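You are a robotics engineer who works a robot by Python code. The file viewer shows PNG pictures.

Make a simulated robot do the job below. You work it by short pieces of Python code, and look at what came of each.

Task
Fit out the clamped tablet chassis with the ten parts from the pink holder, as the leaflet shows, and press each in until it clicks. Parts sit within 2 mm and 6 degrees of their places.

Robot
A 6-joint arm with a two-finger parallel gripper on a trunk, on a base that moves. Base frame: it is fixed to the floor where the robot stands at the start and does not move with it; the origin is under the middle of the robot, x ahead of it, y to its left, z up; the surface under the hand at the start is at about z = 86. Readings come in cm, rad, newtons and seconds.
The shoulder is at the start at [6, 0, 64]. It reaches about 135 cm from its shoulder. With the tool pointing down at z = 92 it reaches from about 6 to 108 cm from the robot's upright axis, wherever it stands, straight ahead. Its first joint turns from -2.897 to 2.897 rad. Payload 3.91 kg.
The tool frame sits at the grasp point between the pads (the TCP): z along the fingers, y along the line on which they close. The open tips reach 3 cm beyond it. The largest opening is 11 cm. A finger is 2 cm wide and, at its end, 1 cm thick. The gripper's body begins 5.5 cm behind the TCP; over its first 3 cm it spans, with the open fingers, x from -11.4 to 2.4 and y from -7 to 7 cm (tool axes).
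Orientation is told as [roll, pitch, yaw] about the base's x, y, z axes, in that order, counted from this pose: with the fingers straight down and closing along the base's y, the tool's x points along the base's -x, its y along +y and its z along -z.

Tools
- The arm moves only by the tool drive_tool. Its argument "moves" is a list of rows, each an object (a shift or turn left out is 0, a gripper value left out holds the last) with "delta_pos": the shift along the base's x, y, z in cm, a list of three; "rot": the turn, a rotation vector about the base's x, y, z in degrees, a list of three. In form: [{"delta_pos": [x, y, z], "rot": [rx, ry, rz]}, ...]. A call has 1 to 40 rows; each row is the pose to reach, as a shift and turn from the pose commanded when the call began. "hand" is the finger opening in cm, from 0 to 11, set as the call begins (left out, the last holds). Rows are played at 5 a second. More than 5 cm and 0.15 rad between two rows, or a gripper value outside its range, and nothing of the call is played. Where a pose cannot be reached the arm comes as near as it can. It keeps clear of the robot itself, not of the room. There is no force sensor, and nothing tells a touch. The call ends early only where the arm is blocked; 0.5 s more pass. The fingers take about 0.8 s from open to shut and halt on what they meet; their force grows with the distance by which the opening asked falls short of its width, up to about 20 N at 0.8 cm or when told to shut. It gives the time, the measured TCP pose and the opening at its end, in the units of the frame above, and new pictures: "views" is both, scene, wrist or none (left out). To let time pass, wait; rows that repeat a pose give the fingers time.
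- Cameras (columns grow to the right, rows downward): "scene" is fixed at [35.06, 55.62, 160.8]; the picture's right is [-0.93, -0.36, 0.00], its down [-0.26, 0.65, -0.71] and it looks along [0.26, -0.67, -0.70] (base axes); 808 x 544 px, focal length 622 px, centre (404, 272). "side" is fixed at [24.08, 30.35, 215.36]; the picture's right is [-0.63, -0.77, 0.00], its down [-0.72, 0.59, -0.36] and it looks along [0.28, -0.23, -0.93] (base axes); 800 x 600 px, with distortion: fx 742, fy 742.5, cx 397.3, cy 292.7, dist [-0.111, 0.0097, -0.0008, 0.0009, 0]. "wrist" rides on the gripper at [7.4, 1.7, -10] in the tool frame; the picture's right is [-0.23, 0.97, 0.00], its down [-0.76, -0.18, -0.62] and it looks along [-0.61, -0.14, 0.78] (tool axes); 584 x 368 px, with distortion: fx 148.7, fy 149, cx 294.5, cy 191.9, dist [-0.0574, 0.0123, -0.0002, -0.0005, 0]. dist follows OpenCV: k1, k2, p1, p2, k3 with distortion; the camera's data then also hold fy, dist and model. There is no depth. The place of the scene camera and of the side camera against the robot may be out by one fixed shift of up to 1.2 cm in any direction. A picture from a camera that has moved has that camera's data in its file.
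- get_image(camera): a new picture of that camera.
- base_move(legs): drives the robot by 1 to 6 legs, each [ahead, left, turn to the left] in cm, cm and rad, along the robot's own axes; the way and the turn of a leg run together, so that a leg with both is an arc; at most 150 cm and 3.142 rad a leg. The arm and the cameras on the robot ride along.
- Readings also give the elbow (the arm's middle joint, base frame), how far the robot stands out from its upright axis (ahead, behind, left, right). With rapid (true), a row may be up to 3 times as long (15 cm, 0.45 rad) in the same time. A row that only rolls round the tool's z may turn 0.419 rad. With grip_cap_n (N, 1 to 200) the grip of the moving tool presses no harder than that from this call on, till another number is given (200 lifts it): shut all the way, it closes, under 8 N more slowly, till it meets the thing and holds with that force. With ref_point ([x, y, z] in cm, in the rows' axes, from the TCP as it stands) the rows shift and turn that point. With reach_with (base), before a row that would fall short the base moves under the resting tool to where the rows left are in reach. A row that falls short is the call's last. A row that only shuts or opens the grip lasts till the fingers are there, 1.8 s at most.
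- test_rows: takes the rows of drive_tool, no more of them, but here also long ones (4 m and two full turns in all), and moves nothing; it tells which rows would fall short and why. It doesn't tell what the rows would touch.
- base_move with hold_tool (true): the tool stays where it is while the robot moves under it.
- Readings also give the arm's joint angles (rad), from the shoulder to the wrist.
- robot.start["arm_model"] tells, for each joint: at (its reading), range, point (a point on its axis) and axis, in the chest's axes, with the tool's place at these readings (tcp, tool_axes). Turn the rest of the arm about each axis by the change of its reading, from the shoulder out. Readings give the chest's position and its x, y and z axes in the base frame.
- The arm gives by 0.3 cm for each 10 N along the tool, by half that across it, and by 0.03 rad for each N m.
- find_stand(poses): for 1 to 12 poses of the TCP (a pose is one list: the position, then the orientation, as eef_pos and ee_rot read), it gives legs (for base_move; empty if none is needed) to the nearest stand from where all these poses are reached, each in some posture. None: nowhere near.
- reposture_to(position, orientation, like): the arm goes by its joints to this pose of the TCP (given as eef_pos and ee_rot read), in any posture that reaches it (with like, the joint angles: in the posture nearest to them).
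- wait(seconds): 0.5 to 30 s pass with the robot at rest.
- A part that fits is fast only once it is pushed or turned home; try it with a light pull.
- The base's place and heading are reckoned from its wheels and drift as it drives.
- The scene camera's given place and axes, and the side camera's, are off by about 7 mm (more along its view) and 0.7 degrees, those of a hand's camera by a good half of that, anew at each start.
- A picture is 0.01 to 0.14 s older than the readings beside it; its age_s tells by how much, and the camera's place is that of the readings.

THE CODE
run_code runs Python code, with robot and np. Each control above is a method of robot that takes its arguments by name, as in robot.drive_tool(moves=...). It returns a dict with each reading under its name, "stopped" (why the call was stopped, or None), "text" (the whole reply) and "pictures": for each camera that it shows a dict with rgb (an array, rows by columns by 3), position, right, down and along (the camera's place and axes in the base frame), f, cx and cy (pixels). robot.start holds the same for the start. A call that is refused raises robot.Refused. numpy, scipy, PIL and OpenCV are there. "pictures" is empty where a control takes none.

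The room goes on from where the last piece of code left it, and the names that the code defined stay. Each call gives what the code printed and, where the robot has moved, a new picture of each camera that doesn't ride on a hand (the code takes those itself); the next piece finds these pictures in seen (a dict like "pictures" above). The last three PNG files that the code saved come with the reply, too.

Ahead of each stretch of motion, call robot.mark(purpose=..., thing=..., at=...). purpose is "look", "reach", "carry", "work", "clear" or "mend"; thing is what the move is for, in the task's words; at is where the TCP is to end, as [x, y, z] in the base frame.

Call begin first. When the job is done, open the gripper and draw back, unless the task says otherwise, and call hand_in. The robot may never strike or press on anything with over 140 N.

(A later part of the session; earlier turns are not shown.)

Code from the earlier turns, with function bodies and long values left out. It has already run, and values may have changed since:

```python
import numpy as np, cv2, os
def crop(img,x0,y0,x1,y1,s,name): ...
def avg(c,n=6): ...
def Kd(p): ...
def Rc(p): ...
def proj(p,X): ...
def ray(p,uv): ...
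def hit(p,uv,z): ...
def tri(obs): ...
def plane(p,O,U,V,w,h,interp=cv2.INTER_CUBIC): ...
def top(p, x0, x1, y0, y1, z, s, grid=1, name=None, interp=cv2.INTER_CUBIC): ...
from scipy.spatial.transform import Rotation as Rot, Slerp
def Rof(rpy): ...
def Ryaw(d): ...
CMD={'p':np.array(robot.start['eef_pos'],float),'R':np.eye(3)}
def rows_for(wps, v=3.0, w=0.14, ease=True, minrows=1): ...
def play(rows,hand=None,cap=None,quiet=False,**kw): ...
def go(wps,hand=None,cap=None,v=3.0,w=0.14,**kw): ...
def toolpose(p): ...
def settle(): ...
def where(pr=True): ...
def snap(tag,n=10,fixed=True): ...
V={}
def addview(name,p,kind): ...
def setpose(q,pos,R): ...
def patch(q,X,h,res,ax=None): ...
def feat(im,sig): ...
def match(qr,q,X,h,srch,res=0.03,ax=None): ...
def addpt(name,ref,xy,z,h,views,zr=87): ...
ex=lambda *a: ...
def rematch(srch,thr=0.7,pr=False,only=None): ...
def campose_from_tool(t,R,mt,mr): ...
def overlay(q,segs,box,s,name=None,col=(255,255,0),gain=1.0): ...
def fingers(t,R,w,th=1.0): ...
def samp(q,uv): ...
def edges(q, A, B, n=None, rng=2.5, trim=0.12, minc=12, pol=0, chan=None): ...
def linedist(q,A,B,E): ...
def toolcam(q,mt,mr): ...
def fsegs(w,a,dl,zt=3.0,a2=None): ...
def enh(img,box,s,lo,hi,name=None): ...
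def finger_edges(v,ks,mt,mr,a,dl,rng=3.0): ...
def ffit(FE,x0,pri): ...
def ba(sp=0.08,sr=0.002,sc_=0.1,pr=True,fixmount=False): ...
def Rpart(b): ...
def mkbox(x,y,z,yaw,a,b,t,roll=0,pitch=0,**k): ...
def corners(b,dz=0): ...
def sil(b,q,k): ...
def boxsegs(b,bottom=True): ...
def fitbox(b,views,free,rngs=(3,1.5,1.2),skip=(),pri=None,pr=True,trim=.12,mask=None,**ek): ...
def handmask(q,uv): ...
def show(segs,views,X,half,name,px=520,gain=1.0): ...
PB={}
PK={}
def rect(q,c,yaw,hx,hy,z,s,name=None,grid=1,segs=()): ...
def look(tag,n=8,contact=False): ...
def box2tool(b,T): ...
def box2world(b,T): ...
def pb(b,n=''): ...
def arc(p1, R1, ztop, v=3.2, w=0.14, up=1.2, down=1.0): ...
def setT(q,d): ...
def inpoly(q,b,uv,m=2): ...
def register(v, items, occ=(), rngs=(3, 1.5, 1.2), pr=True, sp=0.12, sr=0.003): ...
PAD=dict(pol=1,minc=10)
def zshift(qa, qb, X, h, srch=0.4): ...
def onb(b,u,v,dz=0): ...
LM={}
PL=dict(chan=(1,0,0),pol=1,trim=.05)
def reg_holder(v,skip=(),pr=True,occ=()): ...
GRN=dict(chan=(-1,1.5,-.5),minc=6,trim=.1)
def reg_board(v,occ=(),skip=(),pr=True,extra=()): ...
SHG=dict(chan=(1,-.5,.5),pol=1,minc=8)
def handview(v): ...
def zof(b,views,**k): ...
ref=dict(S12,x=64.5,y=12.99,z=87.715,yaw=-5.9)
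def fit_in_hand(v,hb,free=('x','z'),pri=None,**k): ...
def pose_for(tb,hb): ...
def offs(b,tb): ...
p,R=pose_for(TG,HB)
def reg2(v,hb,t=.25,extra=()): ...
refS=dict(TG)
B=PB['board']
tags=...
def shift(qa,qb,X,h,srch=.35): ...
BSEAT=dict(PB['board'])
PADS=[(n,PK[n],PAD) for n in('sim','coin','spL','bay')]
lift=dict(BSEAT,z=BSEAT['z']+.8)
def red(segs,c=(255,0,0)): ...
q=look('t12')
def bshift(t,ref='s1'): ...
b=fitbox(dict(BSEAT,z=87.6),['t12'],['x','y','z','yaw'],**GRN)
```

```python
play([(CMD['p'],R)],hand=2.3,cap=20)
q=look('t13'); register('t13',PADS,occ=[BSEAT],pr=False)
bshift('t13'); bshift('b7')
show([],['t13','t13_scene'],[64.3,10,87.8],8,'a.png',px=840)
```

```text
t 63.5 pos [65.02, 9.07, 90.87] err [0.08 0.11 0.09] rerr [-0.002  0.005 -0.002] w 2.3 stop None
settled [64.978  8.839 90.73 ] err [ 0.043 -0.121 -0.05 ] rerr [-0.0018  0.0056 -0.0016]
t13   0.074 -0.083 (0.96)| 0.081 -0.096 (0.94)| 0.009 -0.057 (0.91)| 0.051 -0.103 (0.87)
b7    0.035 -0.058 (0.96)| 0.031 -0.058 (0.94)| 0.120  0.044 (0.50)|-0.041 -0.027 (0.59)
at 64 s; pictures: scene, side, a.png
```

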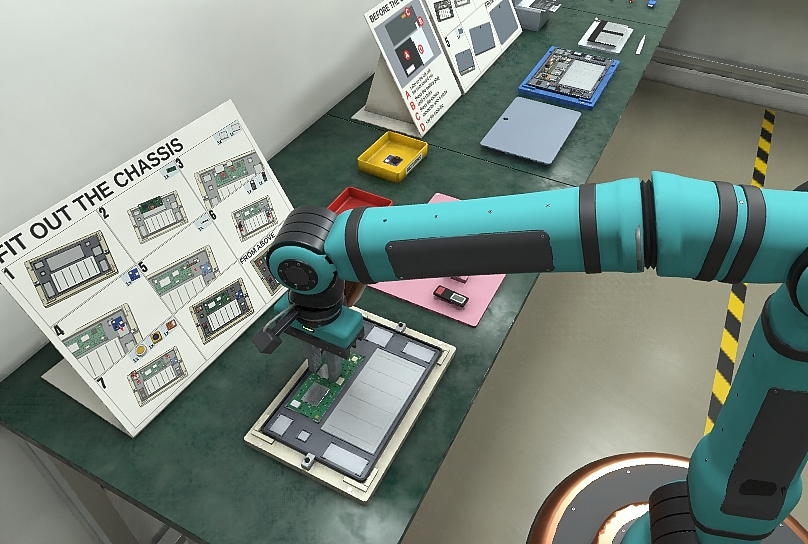

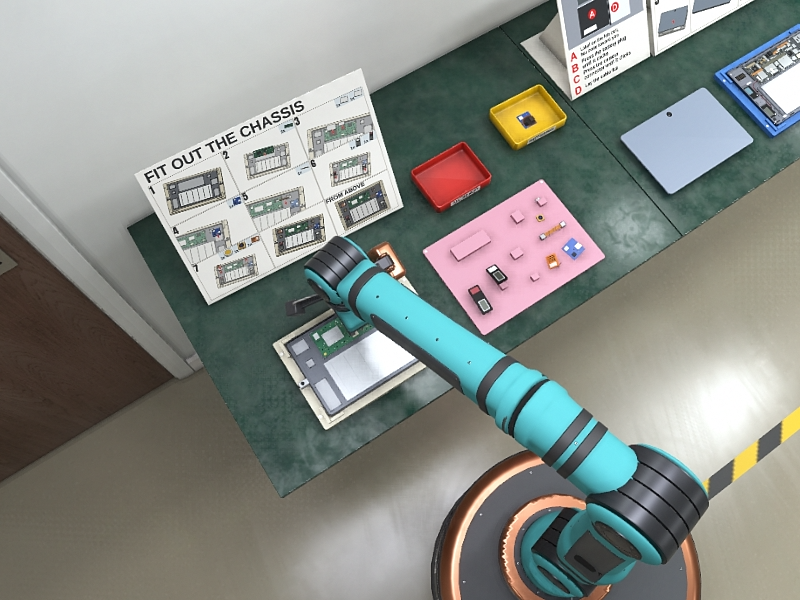

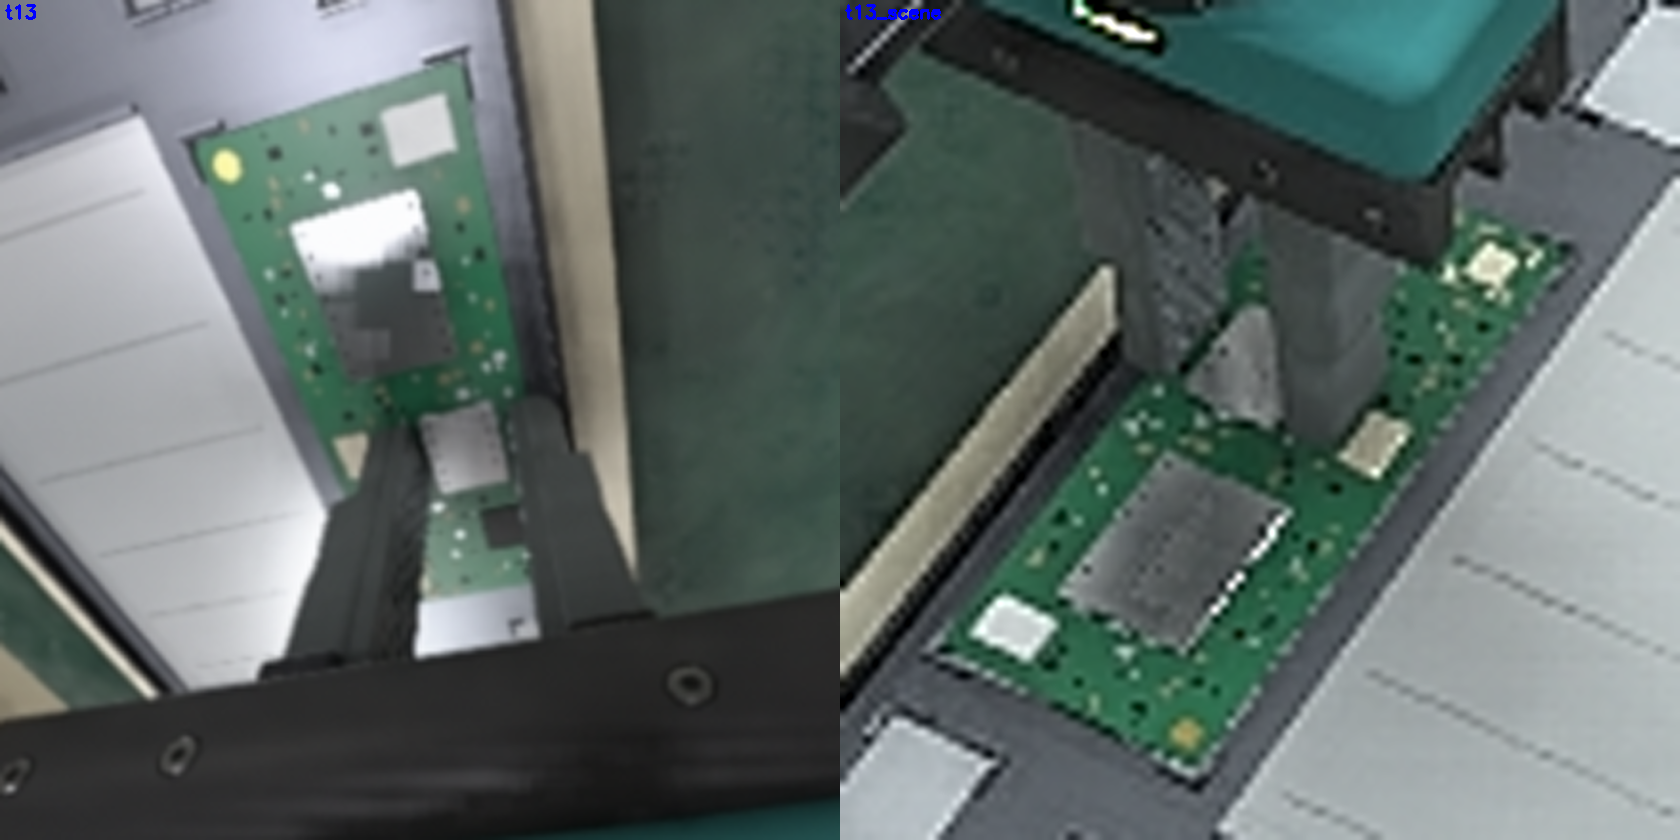

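```python
robot.mark(purpose='work',thing='main board',at=[64.32,11.15,90.55])
play([([64.8,9.2,91.45],R),([64.45,10.6,91.5],R),([64.36,11.13,91.2],R),([64.36,11.13,90.85],R),([64.36,11.13,90.45],R),([64.36,11.13,90.0],R)],hand=3.8)
q=look('t14',contact=True); reg2('t14',None); bshift('t14')
play([(CMD['p']+[0,0,1.3],R),(CMD['p']+[-.3,-1.0,2.6],R)])
q=look('t15'); reg2('t15',None); bshift('t15')
print(round(zof(refS,['t15'],**SHG),3),round(zof(ref,['t15'],**SHG),3))
show(boxsegs(refS)+boxsegs(ref),['t15','t15_scene'],[64.3,10,87.8],8,'a.png',px=840)
```

```text
t 65.0 pos [64.32, 11.18, 90.66] err [-0.04  0.05  0.66] rerr [-0.001 -0.004 -0.001] w 3.78 stop None
settled [64.341 10.98  90.599] err [-0.019 -0.15   0.599] rerr [ 0.0002 -0.001  -0.0021]
t14 T [64.389 11.016 90.569] d [ 0.047  0.036 -0.031] [ 0.0007 -0.0002  0.0006] vs cmd [ 0.029 -0.114  0.569] [ 0.0009 -0.0012 -0.0015] sd [0.012 0.01  0.025]
    bd0:40/0.03 bd1:23/0.10 bd3:12/-0.01 wc0:8/-0.08 wc1:6/-0.06 wc2:7/-0.09 wc3:6/-0.05 cc2:3/0.11 cc3:4/0.05 kc0:8/0.03 kc1:5/-0.02 kc2:7/0.02
t14  -0.012  0.003 (0.98)| 0.004  0.001 (0.99)|-0.088 -0.077 (0.47)|-0.068 -0.043 (0.57)
t 66.0 pos [63.97, 10.37, 92.68] err [-0.09  0.24  0.08] rerr [-0.001 -0.003 -0.001] w 3.78 stop None
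settled [63.951 10.008 92.563] err [-0.109 -0.122 -0.037] rerr [-0.0002 -0.0004 -0.0027]
t15 T [64.094 10.158 92.54 ] d [ 0.143  0.15  -0.023] [ 0.0012 -0.0005  0.0022] vs cmd [ 0.034  0.028 -0.06 ] [ 0.001  -0.001  -0.0005] sd [0.017 0.015 0.023]
    bd0:40/-0.04 bd1:28/0.24 bd2:21/0.20 bd3:19/-0.04 wc0:7/-0.15 wc1:6/-0.05 wc2:7/-0.07 wc3:6/-0.00 cc0:3/0.07 cc1:4/0.04 cc2:3/-0.17 cc3:5/0.11 kc0:5/0.06 kc1:6/-0.04 kc2:5/0.08
t15  -0.009 -0.006 (0.98)| 0.010  0.000 (0.99)|   None            |-0.010 -0.001 (0.94)
87.716 87.645
at 66 s; pictures: scene, side, a.png
```

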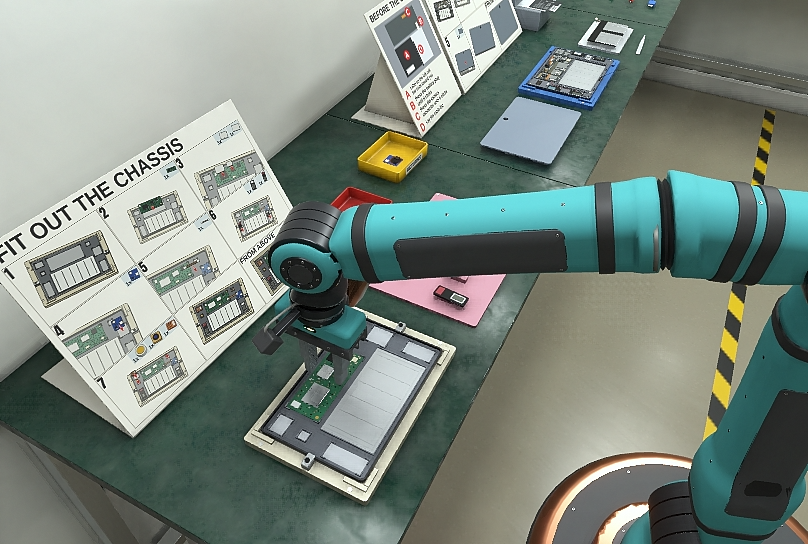

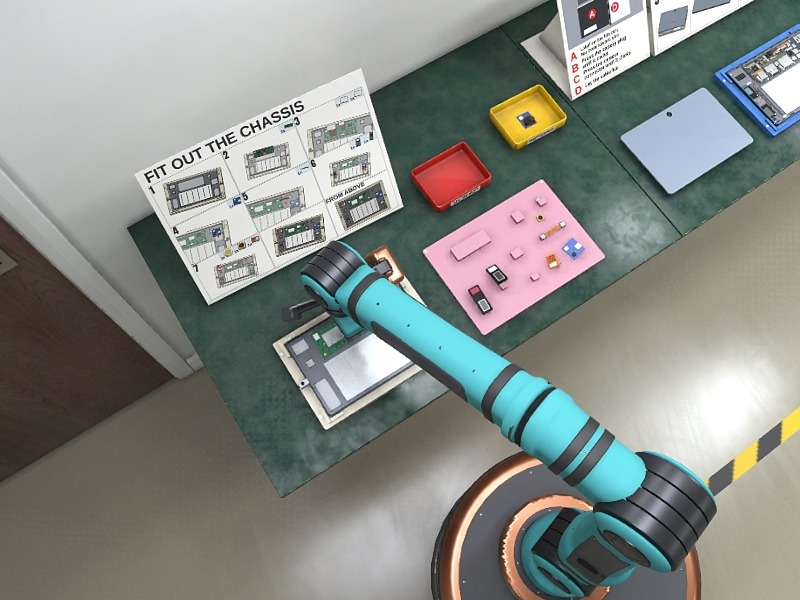

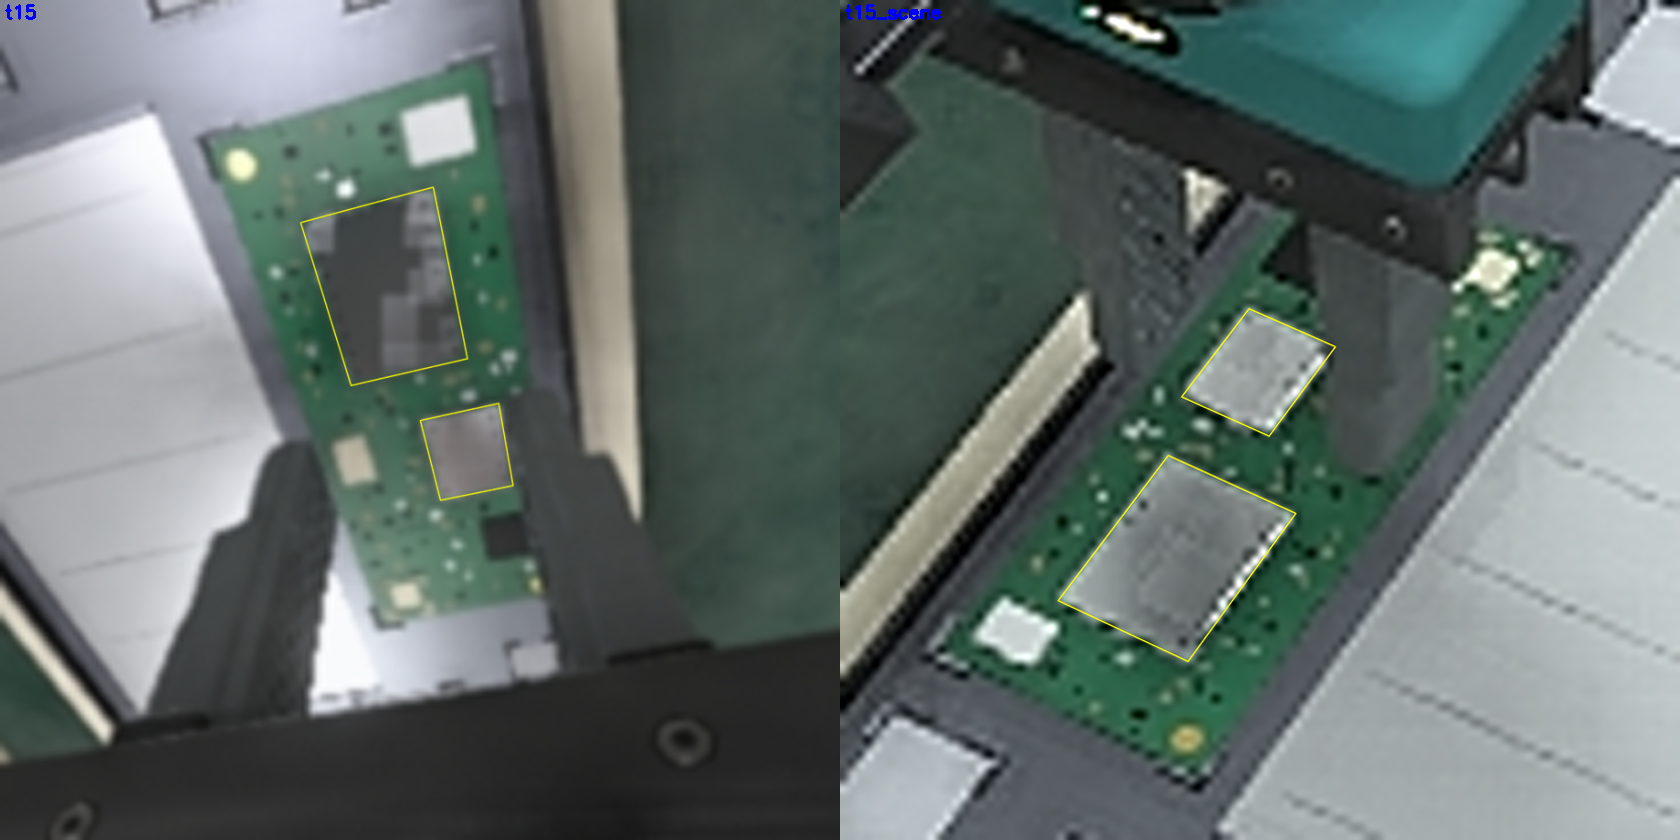

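```python
PK['shS']=dict(refS,t=.23)
BLU=dict(chan=(-1,0,.6),pol=1,minc=10)
vs=['scene','side','start','w1','w2','t15_side','b9_side']
PB['blue']=fitbox(mkbox(49.4,-33.6,87.1,2,3.4,3.0,.12,roll=-20),vs,['x','y','z','yaw','a','b','roll','pitch'],pri={'a':.05,'b':.05,'roll':15},rngs=(4,3,2,1.5,1.2),**BLU)
print(corners(PB['blue']).round(2))
show(boxsegs(PB['blue']),['scene','t15_side','start','w1','w2','s1_scene'],[49.4,-33.6,87.1],3.2,'a.png',px=560)
ORG=dict(chan=(0,0,-1),pol=1,minc=10)
PB['sim']=fitbox(mkbox(50.1,-28.6,87.3,-22,2.6,2.0,.3,roll=-20),vs+['t1'],['x','y','z','yaw','a','b','t','roll','pitch'],pri={'a':.05,'b':.05,'t':.1,'roll':15},rngs=(4,3,2,1.5,1.2),**ORG)
print(corners(PB['sim']).round(2))
show(boxsegs(PB['sim']),['scene','t15_side','start','w1','w2','t1'],[50.1,-28.6,87.1],3.2,'b.png',px=560)
```

```text
x=49.689±0.010 y=-33.376±0.020 z=87.151±0.036 yaw=2.636±0.774 a=3.414±0.019 b=3.004±0.018 roll=-21.050±1.776 pitch=5.000±1.592
    scene0:11/0.16 scene1:9/-0.12 scene2:10/-0.19 scene3:8/-0.04 side0:11/0.04 side1:2/-0.15 side3:9/0.07 start0:12/-0.09 start1:9/-0.19 start2:9/-0.11 start3:9/0.08 w10:15/-0.26 w11:12/0.09 w12:9/0.12 w13:11/-0.20 w20:9/0.03 w21:10/0.09 t15_side0:11/0.06 t15_side1:10/0.11 t15_side2:7/-0.05 t15_side3:9/0.02 b9_side0:11/0.05 b9_side1:10/0.09 b9_side2:7/-0.06 b9_side3:9/0.05
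[[ 51.28 -31.9   86.46]
 [ 47.88 -32.06  86.76]
 [ 48.1  -34.85  87.84]
 [ 51.5  -34.7   87.54]]
x=50.305±0.015 y=-28.381±0.020 z=87.201±0.032 yaw=-28.530±0.970 a=2.572±0.019 b=2.033±0.019 t=0.334±0.061 roll=-30.802±2.501 pitch=3.754±1.557
    scene0:7/0.27 scene1:7/0.01 scene2:3/-0.42 scene3:7/0.02 side0:7/0.18 side1:6/0.20 side2:7/-0.52 side3:6/-0.05 start0:8/-0.02 start1:5/0.31 start2:8/0.14 start3:5/0.01 w10:11/-0.09 w11:8/-0.12 w12:12/-0.07 w13:8/-0.15 w20:11/0.05 w21:8/0.16 w22:11/0.09 w23:8/0.07 t15_side0:7/0.16 t15_side1:6/0.27 t15_side2:7/-0.27 t15_side3:6/-0.04 b9_side0:7/0.12 b9_side1:6/0.27 b9_side2:7/-0.23 b9_side3:6/-0.05 t10:8/-0.19 t11:11/-0.32 t12:12/0.09
[[ 51.82 -28.21  86.6 ]
 [ 49.56 -26.98  86.77]
 [ 48.79 -28.55  87.8 ]
 [ 51.05 -29.78  87.64]]
at 66 s; pictures: a.png, b.png
```

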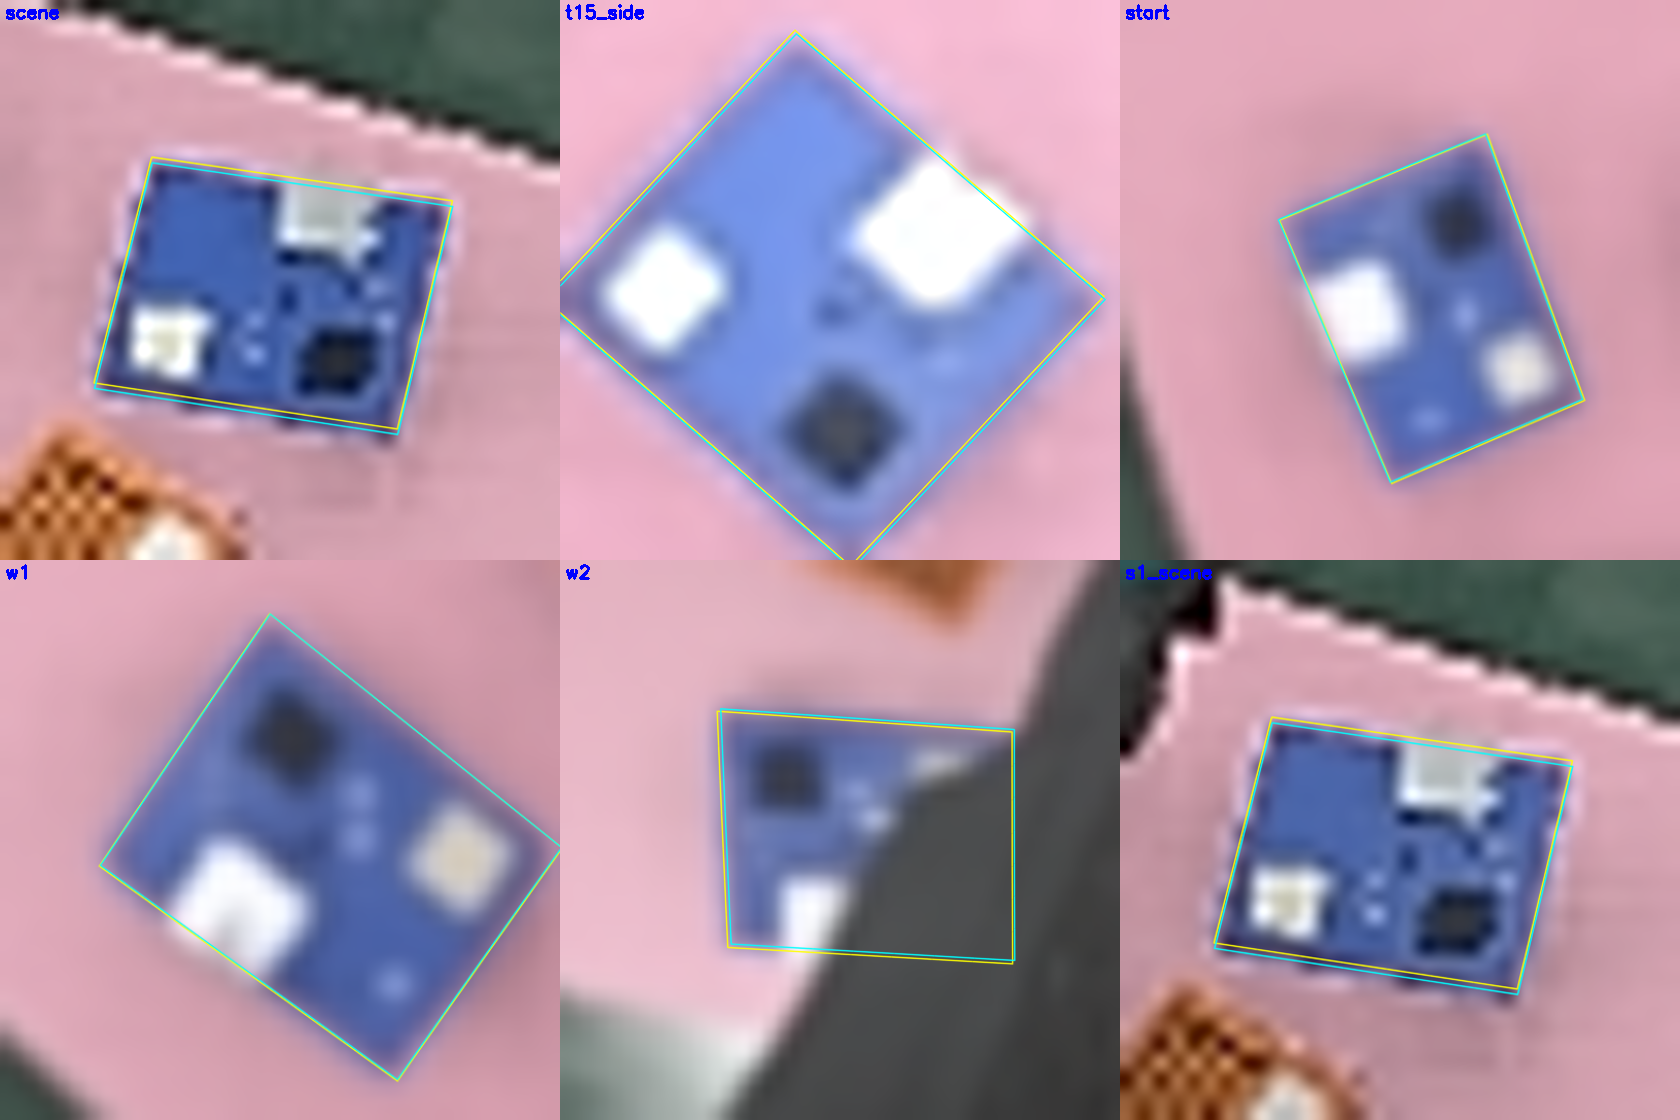

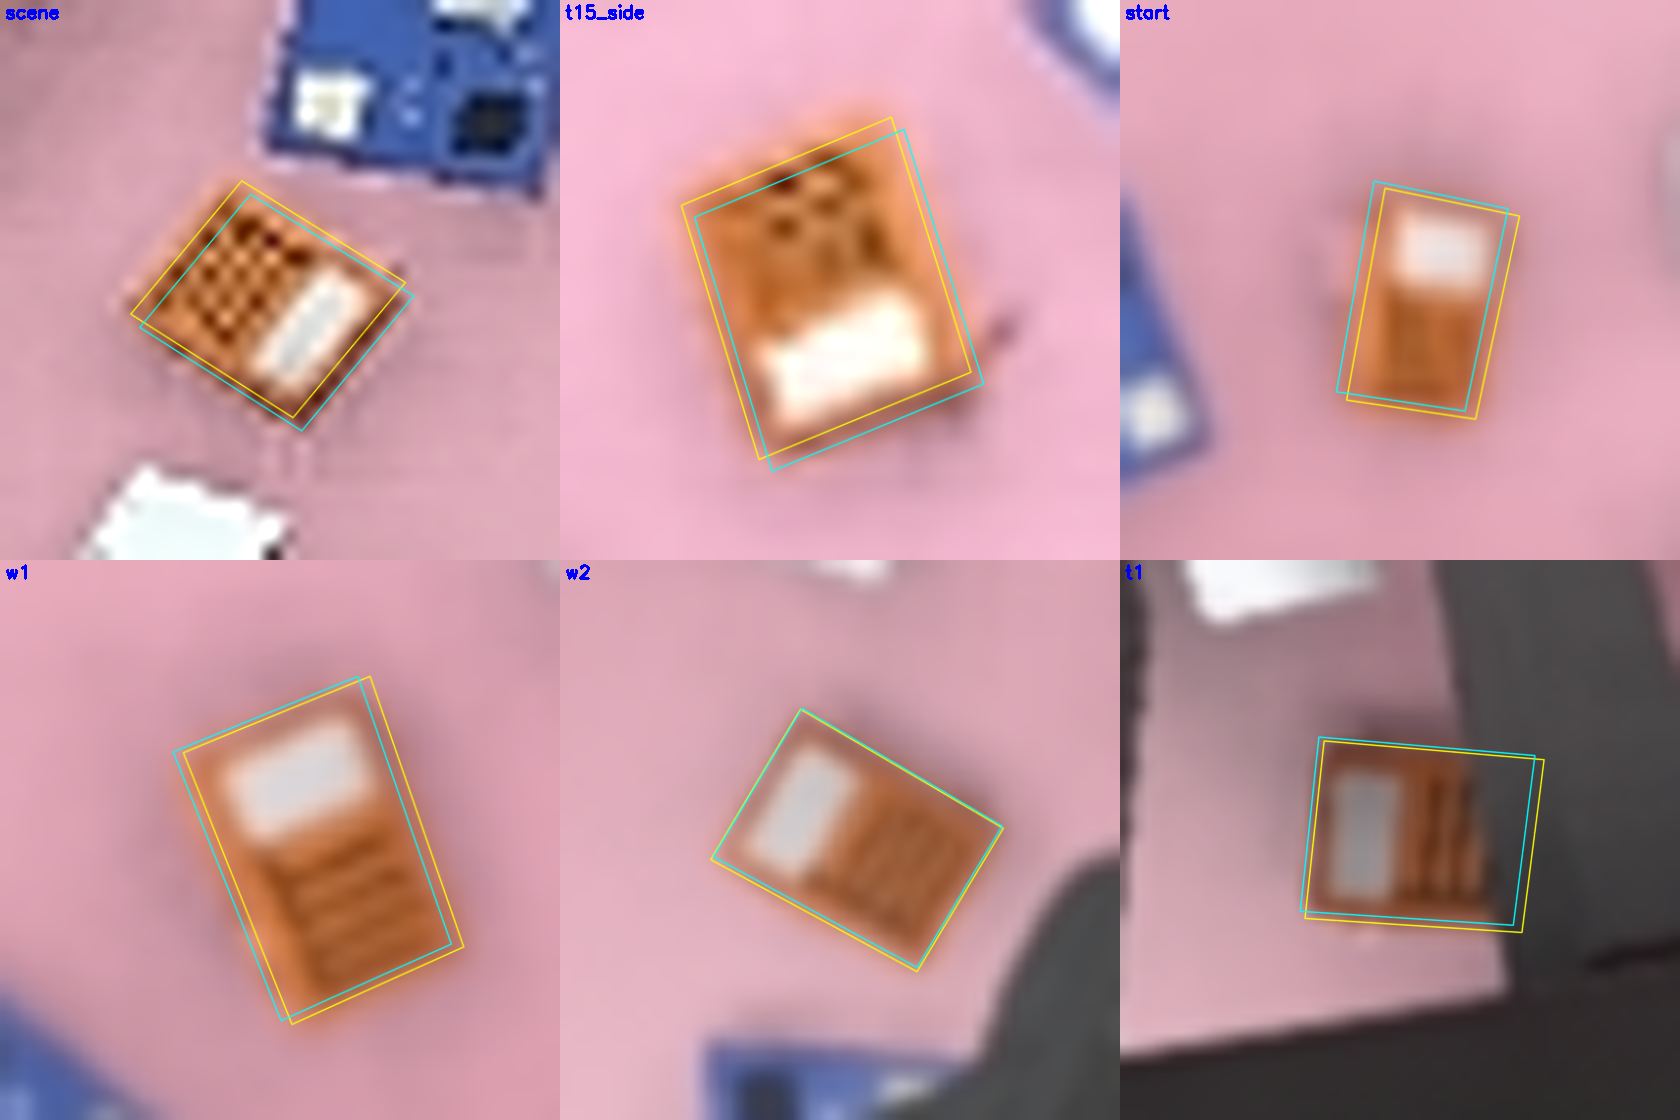

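```python
def grasp_pose(b,depth=2.87,off=(0,0),turn=-90,back=0):
    Rp=Rpart(b); return onb(b,off[0],off[1],depth+back),Rp@Ryaw(turn)
pg,Rg=grasp_pose(PB['blue'],off=(0,-.35))
robot.mark(purpose='reach',thing='blue board',at=[float(a) for a in pg])
go([([63.2,7,93.6],R),([60.2,-1.0,94.0],R)],hand=4.4,v=3.8)
q=look('u0')
ph,_=grasp_pose(PB['blue'],off=(0,-.35),back=2.5)
print(robot.test_rows(moves=[{'delta_pos':[float(a) for a in pg-CMD['p']],'rot':[float(a) for a in Rot.from_matrix(Rg@CMD['R'].T).as_rotvec(degrees=True)]}])['text'])
play(arc(ph,Rg,94.5,v=3.8))
q=look('u1')
bshift('u1')
crop(V['u0']['rgb'],0,0,584,368,3,'a.png');crop(q['rgb'],0,0,584,368,3,'b.png')
```

```text
t 67.2 pos [60.08, -0.79, 94.08] err [-0.12  0.21  0.08] rerr [ 0.006 -0.003  0.001] w 4.39 stop None
settled [60.028 -0.979 94.01 ] err [-0.172  0.021  0.01 ] rerr [ 0.0028 -0.0011  0.0001]
every row is in reach
t 70.8 pos [50.15, -31.5, 92.46] err [0.09 0.25 0.19] rerr [0.002 0.002 0.002] w 4.39 stop None
settled [ 49.977 -31.732  92.345] err [-0.086  0.023  0.077] rerr [-0.0008  0.0021  0.0013]
u1    0.008 -0.008 (0.99)| 0.007 -0.003 (0.99)|-0.001  0.002 (1.00)|-0.005 -0.000 (0.97)
at 71 s; pictures: scene, side, a.png, b.png
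```

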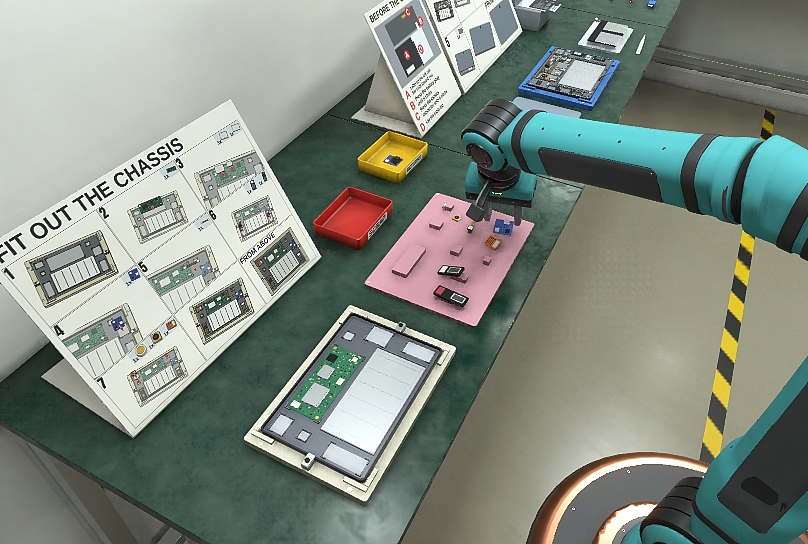

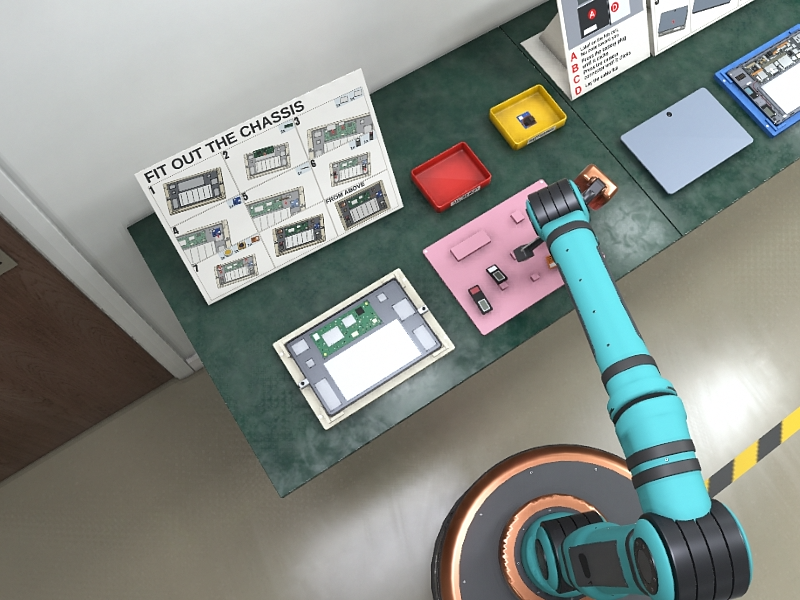

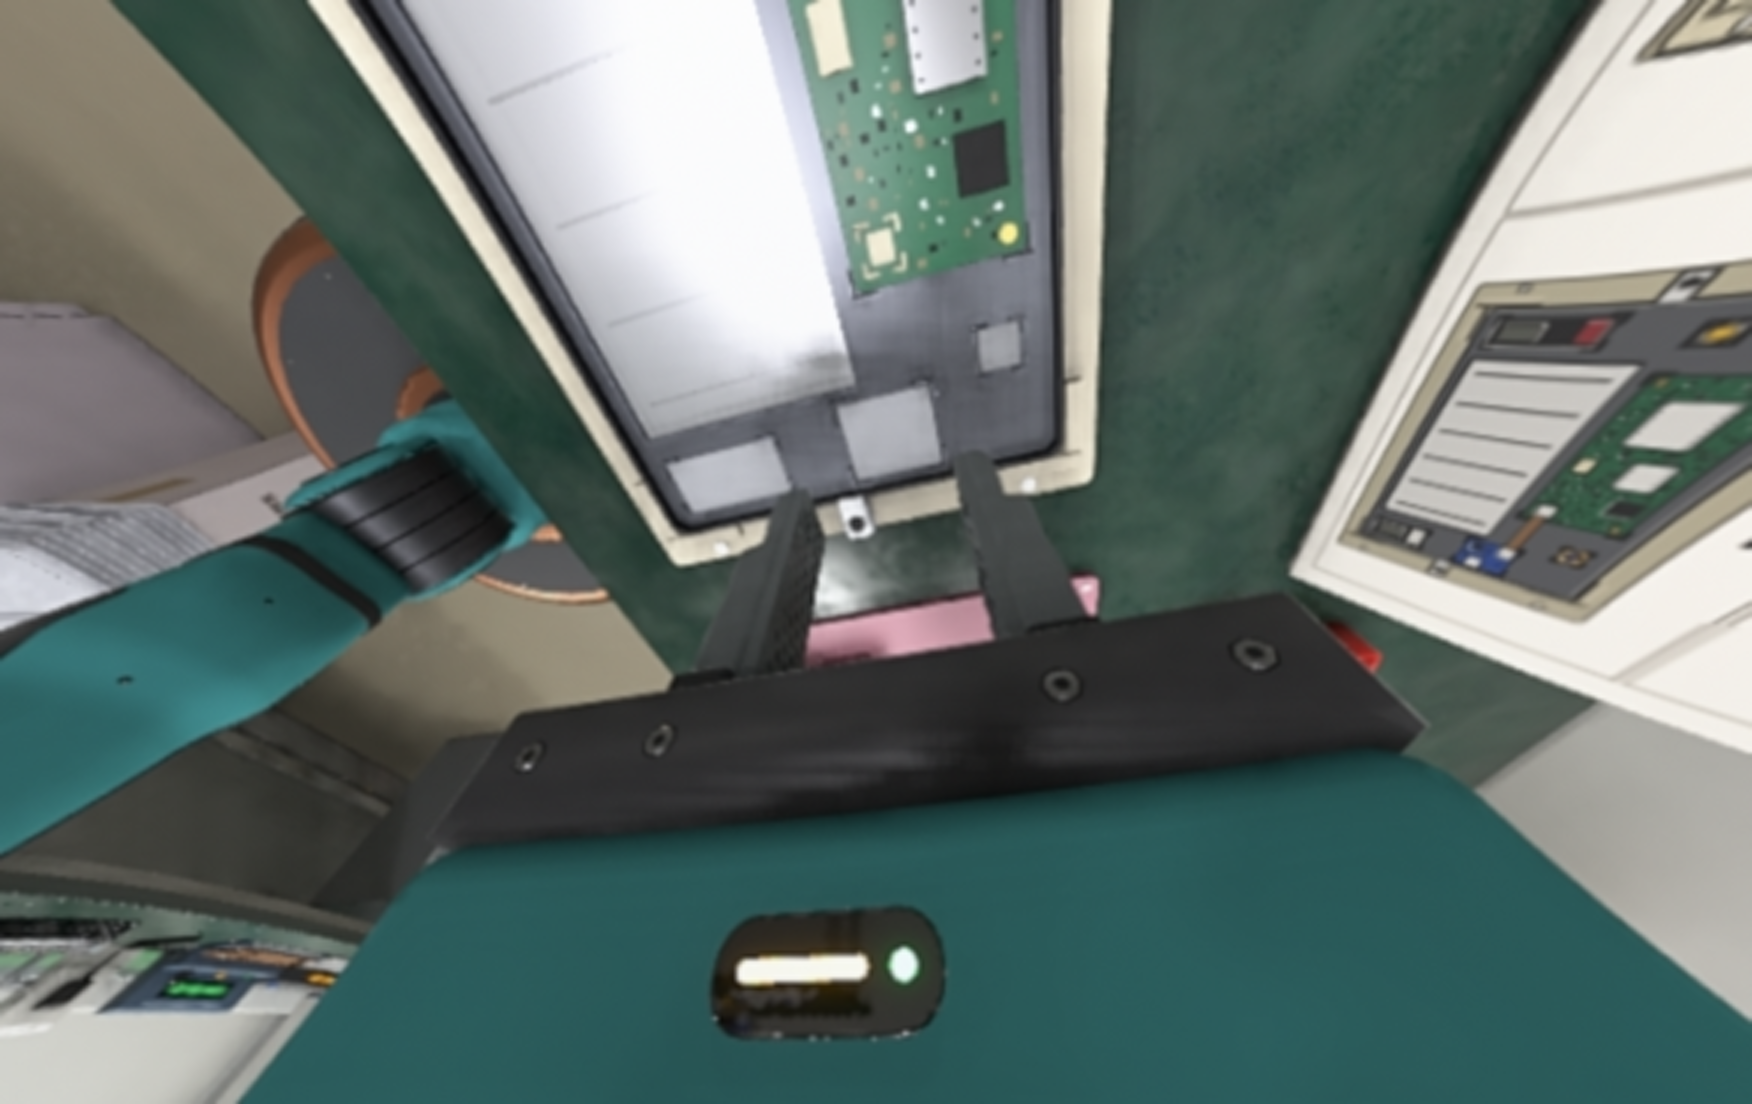

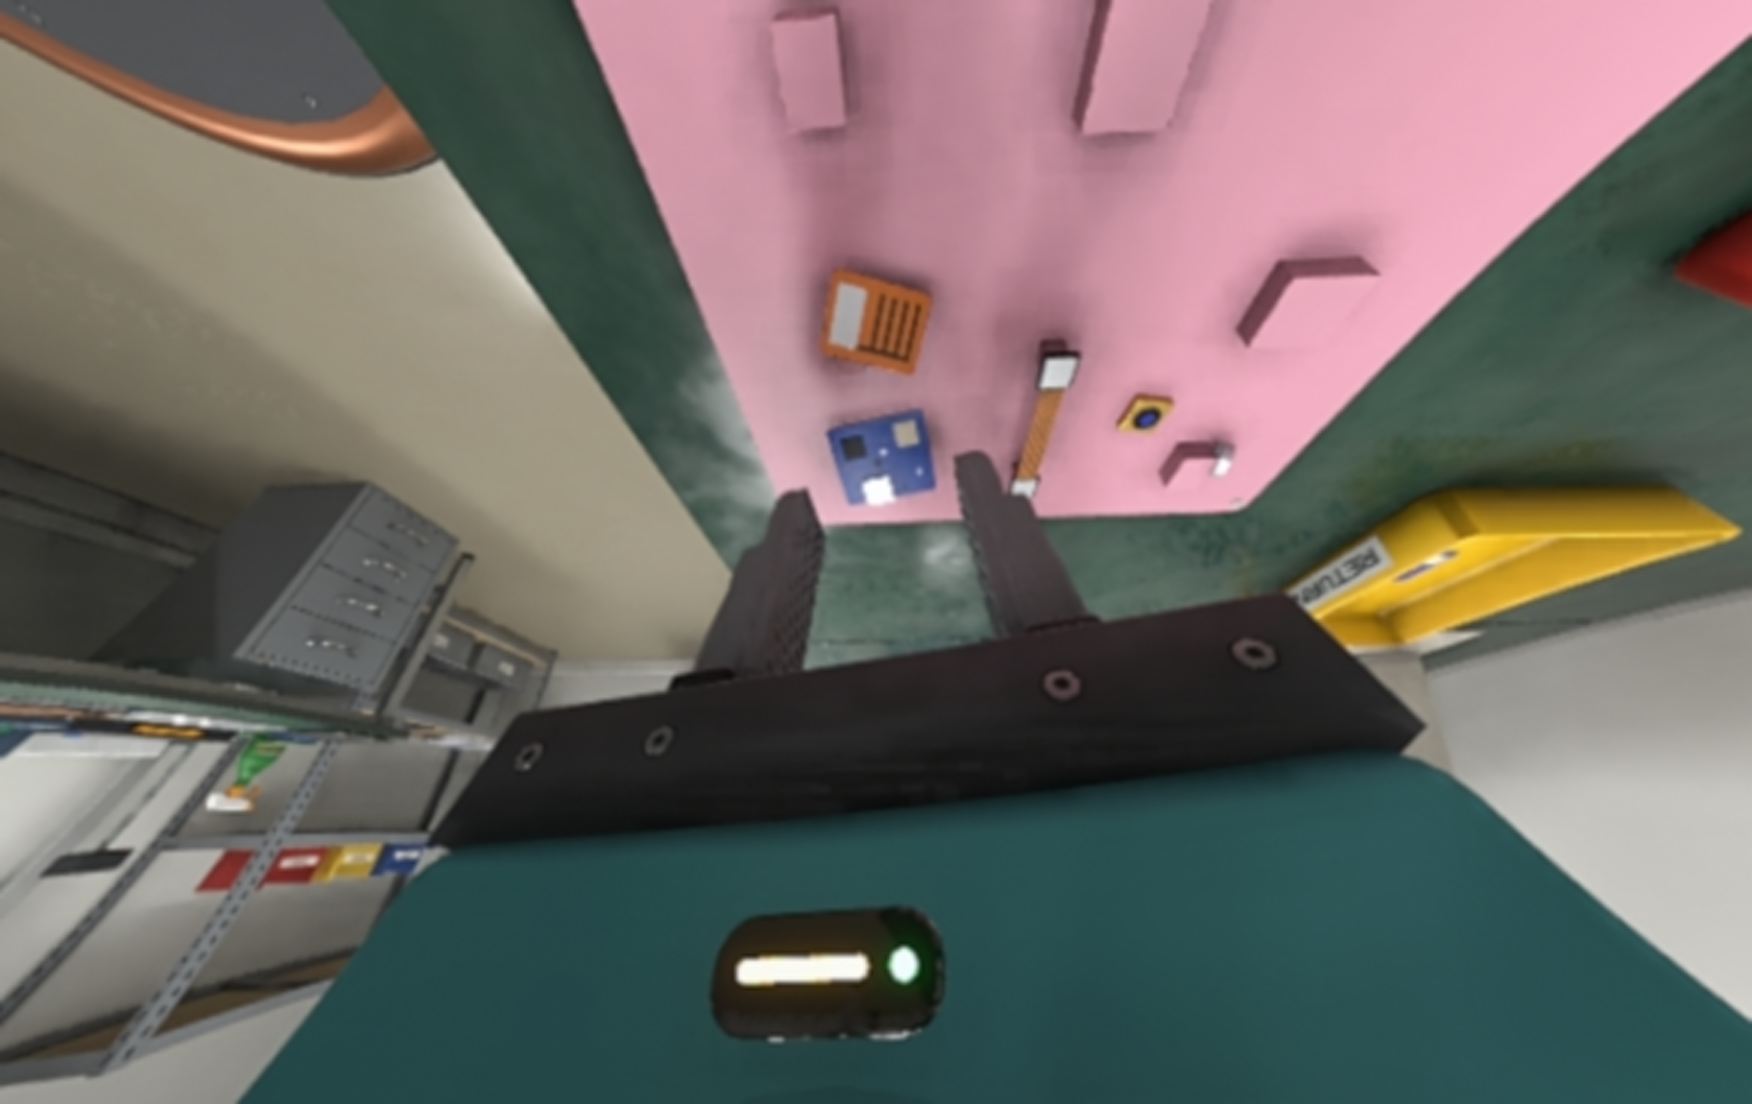

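```python
WH=dict(chan=(-.3,1,.3),pol=1,minc=10)
vs=['scene','t15_side','start','w1','w2','u1']
PB['flexA']=fitbox(mkbox(55.24,-30.46,87.45,-5,.9,.9,0),['scene','t15_side','start','w1','s1','t1'],['x','y','z','a','b'],pol=1)
PB['flexB']=fitbox(mkbox(54.75,-35.5,87.45,-5,.9,.9,0),['scene','t15_side','start','w1'],['x','y','z','a','b'],pol=1)
for it in range(3):
    register('u1',[('plate',LM['plate'],PL),('blue',PB['blue'],BLU),('sim',PB['sim'],ORG),('fA',PB['flexA'],dict(pol=1)),('fB',PB['flexB'],dict(pol=1))],pr=it==2)
    PB['blue']=fitbox(PB['blue'],vs,['x','y','z','yaw','a','b','roll','pitch'],pri={'a':.05,'b':.05},pr=it==2,**BLU)
    PB['sim']=fitbox(PB['sim'],vs+['t1'],['x','y','z','yaw','a','b','t','roll','pitch'],pri={'a':.05,'b':.05,'t':.1},pr=it==2,**ORG)
print(corners(PB['blue']).round(2),corners(PB['blue'],-.12)[:,2].round(2)); print(corners(PB['sim'],-PB['sim']['t']).round(2))
b=fitbox(PB['blue'],['u1'],['x','y','z','yaw','roll','pitch'],**BLU)
show(boxsegs(PB['blue'])+boxsegs(PB['sim'])+boxsegs(PB['flexA'])+boxsegs(PB['flexB']),['u1'],[52,-32,87.1],6,'a.png',px=1200)
show([],['u1','w1','w2','scene','t15_side','start'],[61.3,-35.8,87],1.8,'b.png',px=560)
```

```text
x=55.199±0.008 y=-30.475±0.016 z=87.438±0.021 a=0.782±0.015 b=0.907±0.017
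    scene0:3/0.19 scene1:3/0.04 scene2:3/-0.31 scene3:3/-0.10 t15_side0:3/0.03 t15_side1:3/-0.01 t15_side2:3/-0.13 t15_side3:3/-0.11 start0:3/-0.09 start1:3/-0.30 start2:3/-0.08 start3:3/-0.00 w10:3/-0.12 w11:3/0.08 w12:3/0.04 w13:3/-0.28 s10:4/0.42 s11:3/0.37 s12:3/0.15 s13:3/0.14 t10:4/-0.01 t11:3/-0.04 t12:2/0.03 t13:3/0.12
x=54.704±0.017 y=-35.417±0.039 z=87.366±0.063 a=0.756±0.022 b=0.883±0.034
    scene0:3/0.02 scene1:3/-0.05 scene2:3/-0.43 scene3:3/-0.10 t15_side0:3/0.19 t15_side1:3/0.09 t15_side2:3/-0.31 t15_side3:3/0.01 start0:3/0.14 start1:3/-0.09 start2:2/-0.77 start3:3/0.08 w10:3/-0.13 w11:3/0.12 w12:3/0.13 w13:3/-0.05
u1 T [ 50.054 -31.679  92.245] d [ 0.077  0.053 -0.1  ] [-0.002  -0.0001  0.0018] vs cmd [-0.008  0.076 -0.024] [-0.0028  0.002   0.0031] sd [0.015 0.019 0.025]
    plate2:29/-0.18 blue0:16/-0.04 blue1:13/-0.03 blue2:8/0.01 blue3:13/-0.11 sim0:17/0.19 sim1:13/0.25 sim2:16/0.23 sim3:14/0.48 fA0:4/0.07 fA1:4/0.39 fA2:4/0.28 fA3:4/0.14
x=49.680±0.008 y=-33.363±0.017 z=87.195±0.022 yaw=3.058±0.653 a=3.382±0.013 b=2.993±0.018 roll=-21.037±1.150 pitch=3.698±1.064
    scene0:11/0.40 scene1:8/-0.13 scene2:10/-0.33 scene3:8/0.05 t15_side0:10/0.14 t15_side1:10/0.16 t15_side2:7/-0.06 t15_side3:9/0.06 start0:12/-0.07 start1:9/-0.14 start2:9/-0.07 start3:9/0.15 w10:15/-0.20 w11:12/0.12 w12:9/0.07 w13:11/-0.06 w20:10/0.14 w21:10/0.11 u10:21/-0.04 u11:16/-0.04 u12:12/-0.01 u13:17/-0.14
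x=50.331±0.013 y=-28.374±0.020 z=87.209±0.034 yaw=-25.712±1.035 a=2.608±0.016 b=2.075±0.014 t=0.313±0.061 roll=-30.673±2.302 pitch=3.007±1.715
    scene0:8/0.13 scene1:7/0.00 scene2:4/-0.70 scene3:7/-0.27 t15_side0:8/0.04 t15_side1:6/0.32 t15_side2:8/-0.22 t15_side3:6/-0.36 start0:9/-0.22 start1:6/0.40 start2:8/0.07 start3:5/-0.10 w10:11/-0.37 w11:8/-0.10 w12:12/-0.02 w13:8/-0.47 w20:11/-0.06 w21:8/0.12 w22:11/-0.05 w23:8/-0.20 u10:21/0.18 u11:16/0.18 u12:19/0.18 u13:18/0.47 t10:9/-0.49 t11:11/-0.16 t12:12/-0.01
[[ 51.26 -31.88  86.55]
 [ 47.89 -32.06  86.77]
 [ 48.1  -34.85  87.84]
 [ 51.47 -34.67  87.62]] [86.44 86.66 87.73 87.51]
[[ 51.78 -28.26  86.34]
 [ 49.44 -27.13  86.48]
 [ 48.71 -28.76  87.54]
 [ 51.06 -29.89  87.4 ]]
x=49.667±0.013 y=-33.429±0.067 z=87.128±0.069 yaw=2.496±1.223 roll=-21.719±1.322 pitch=4.273±1.681
    u10:20/0.01 u11:16/-0.01 u12:12/0.01 u13:17/-0.01
at 71 s; pictures: a.png, b.png
```

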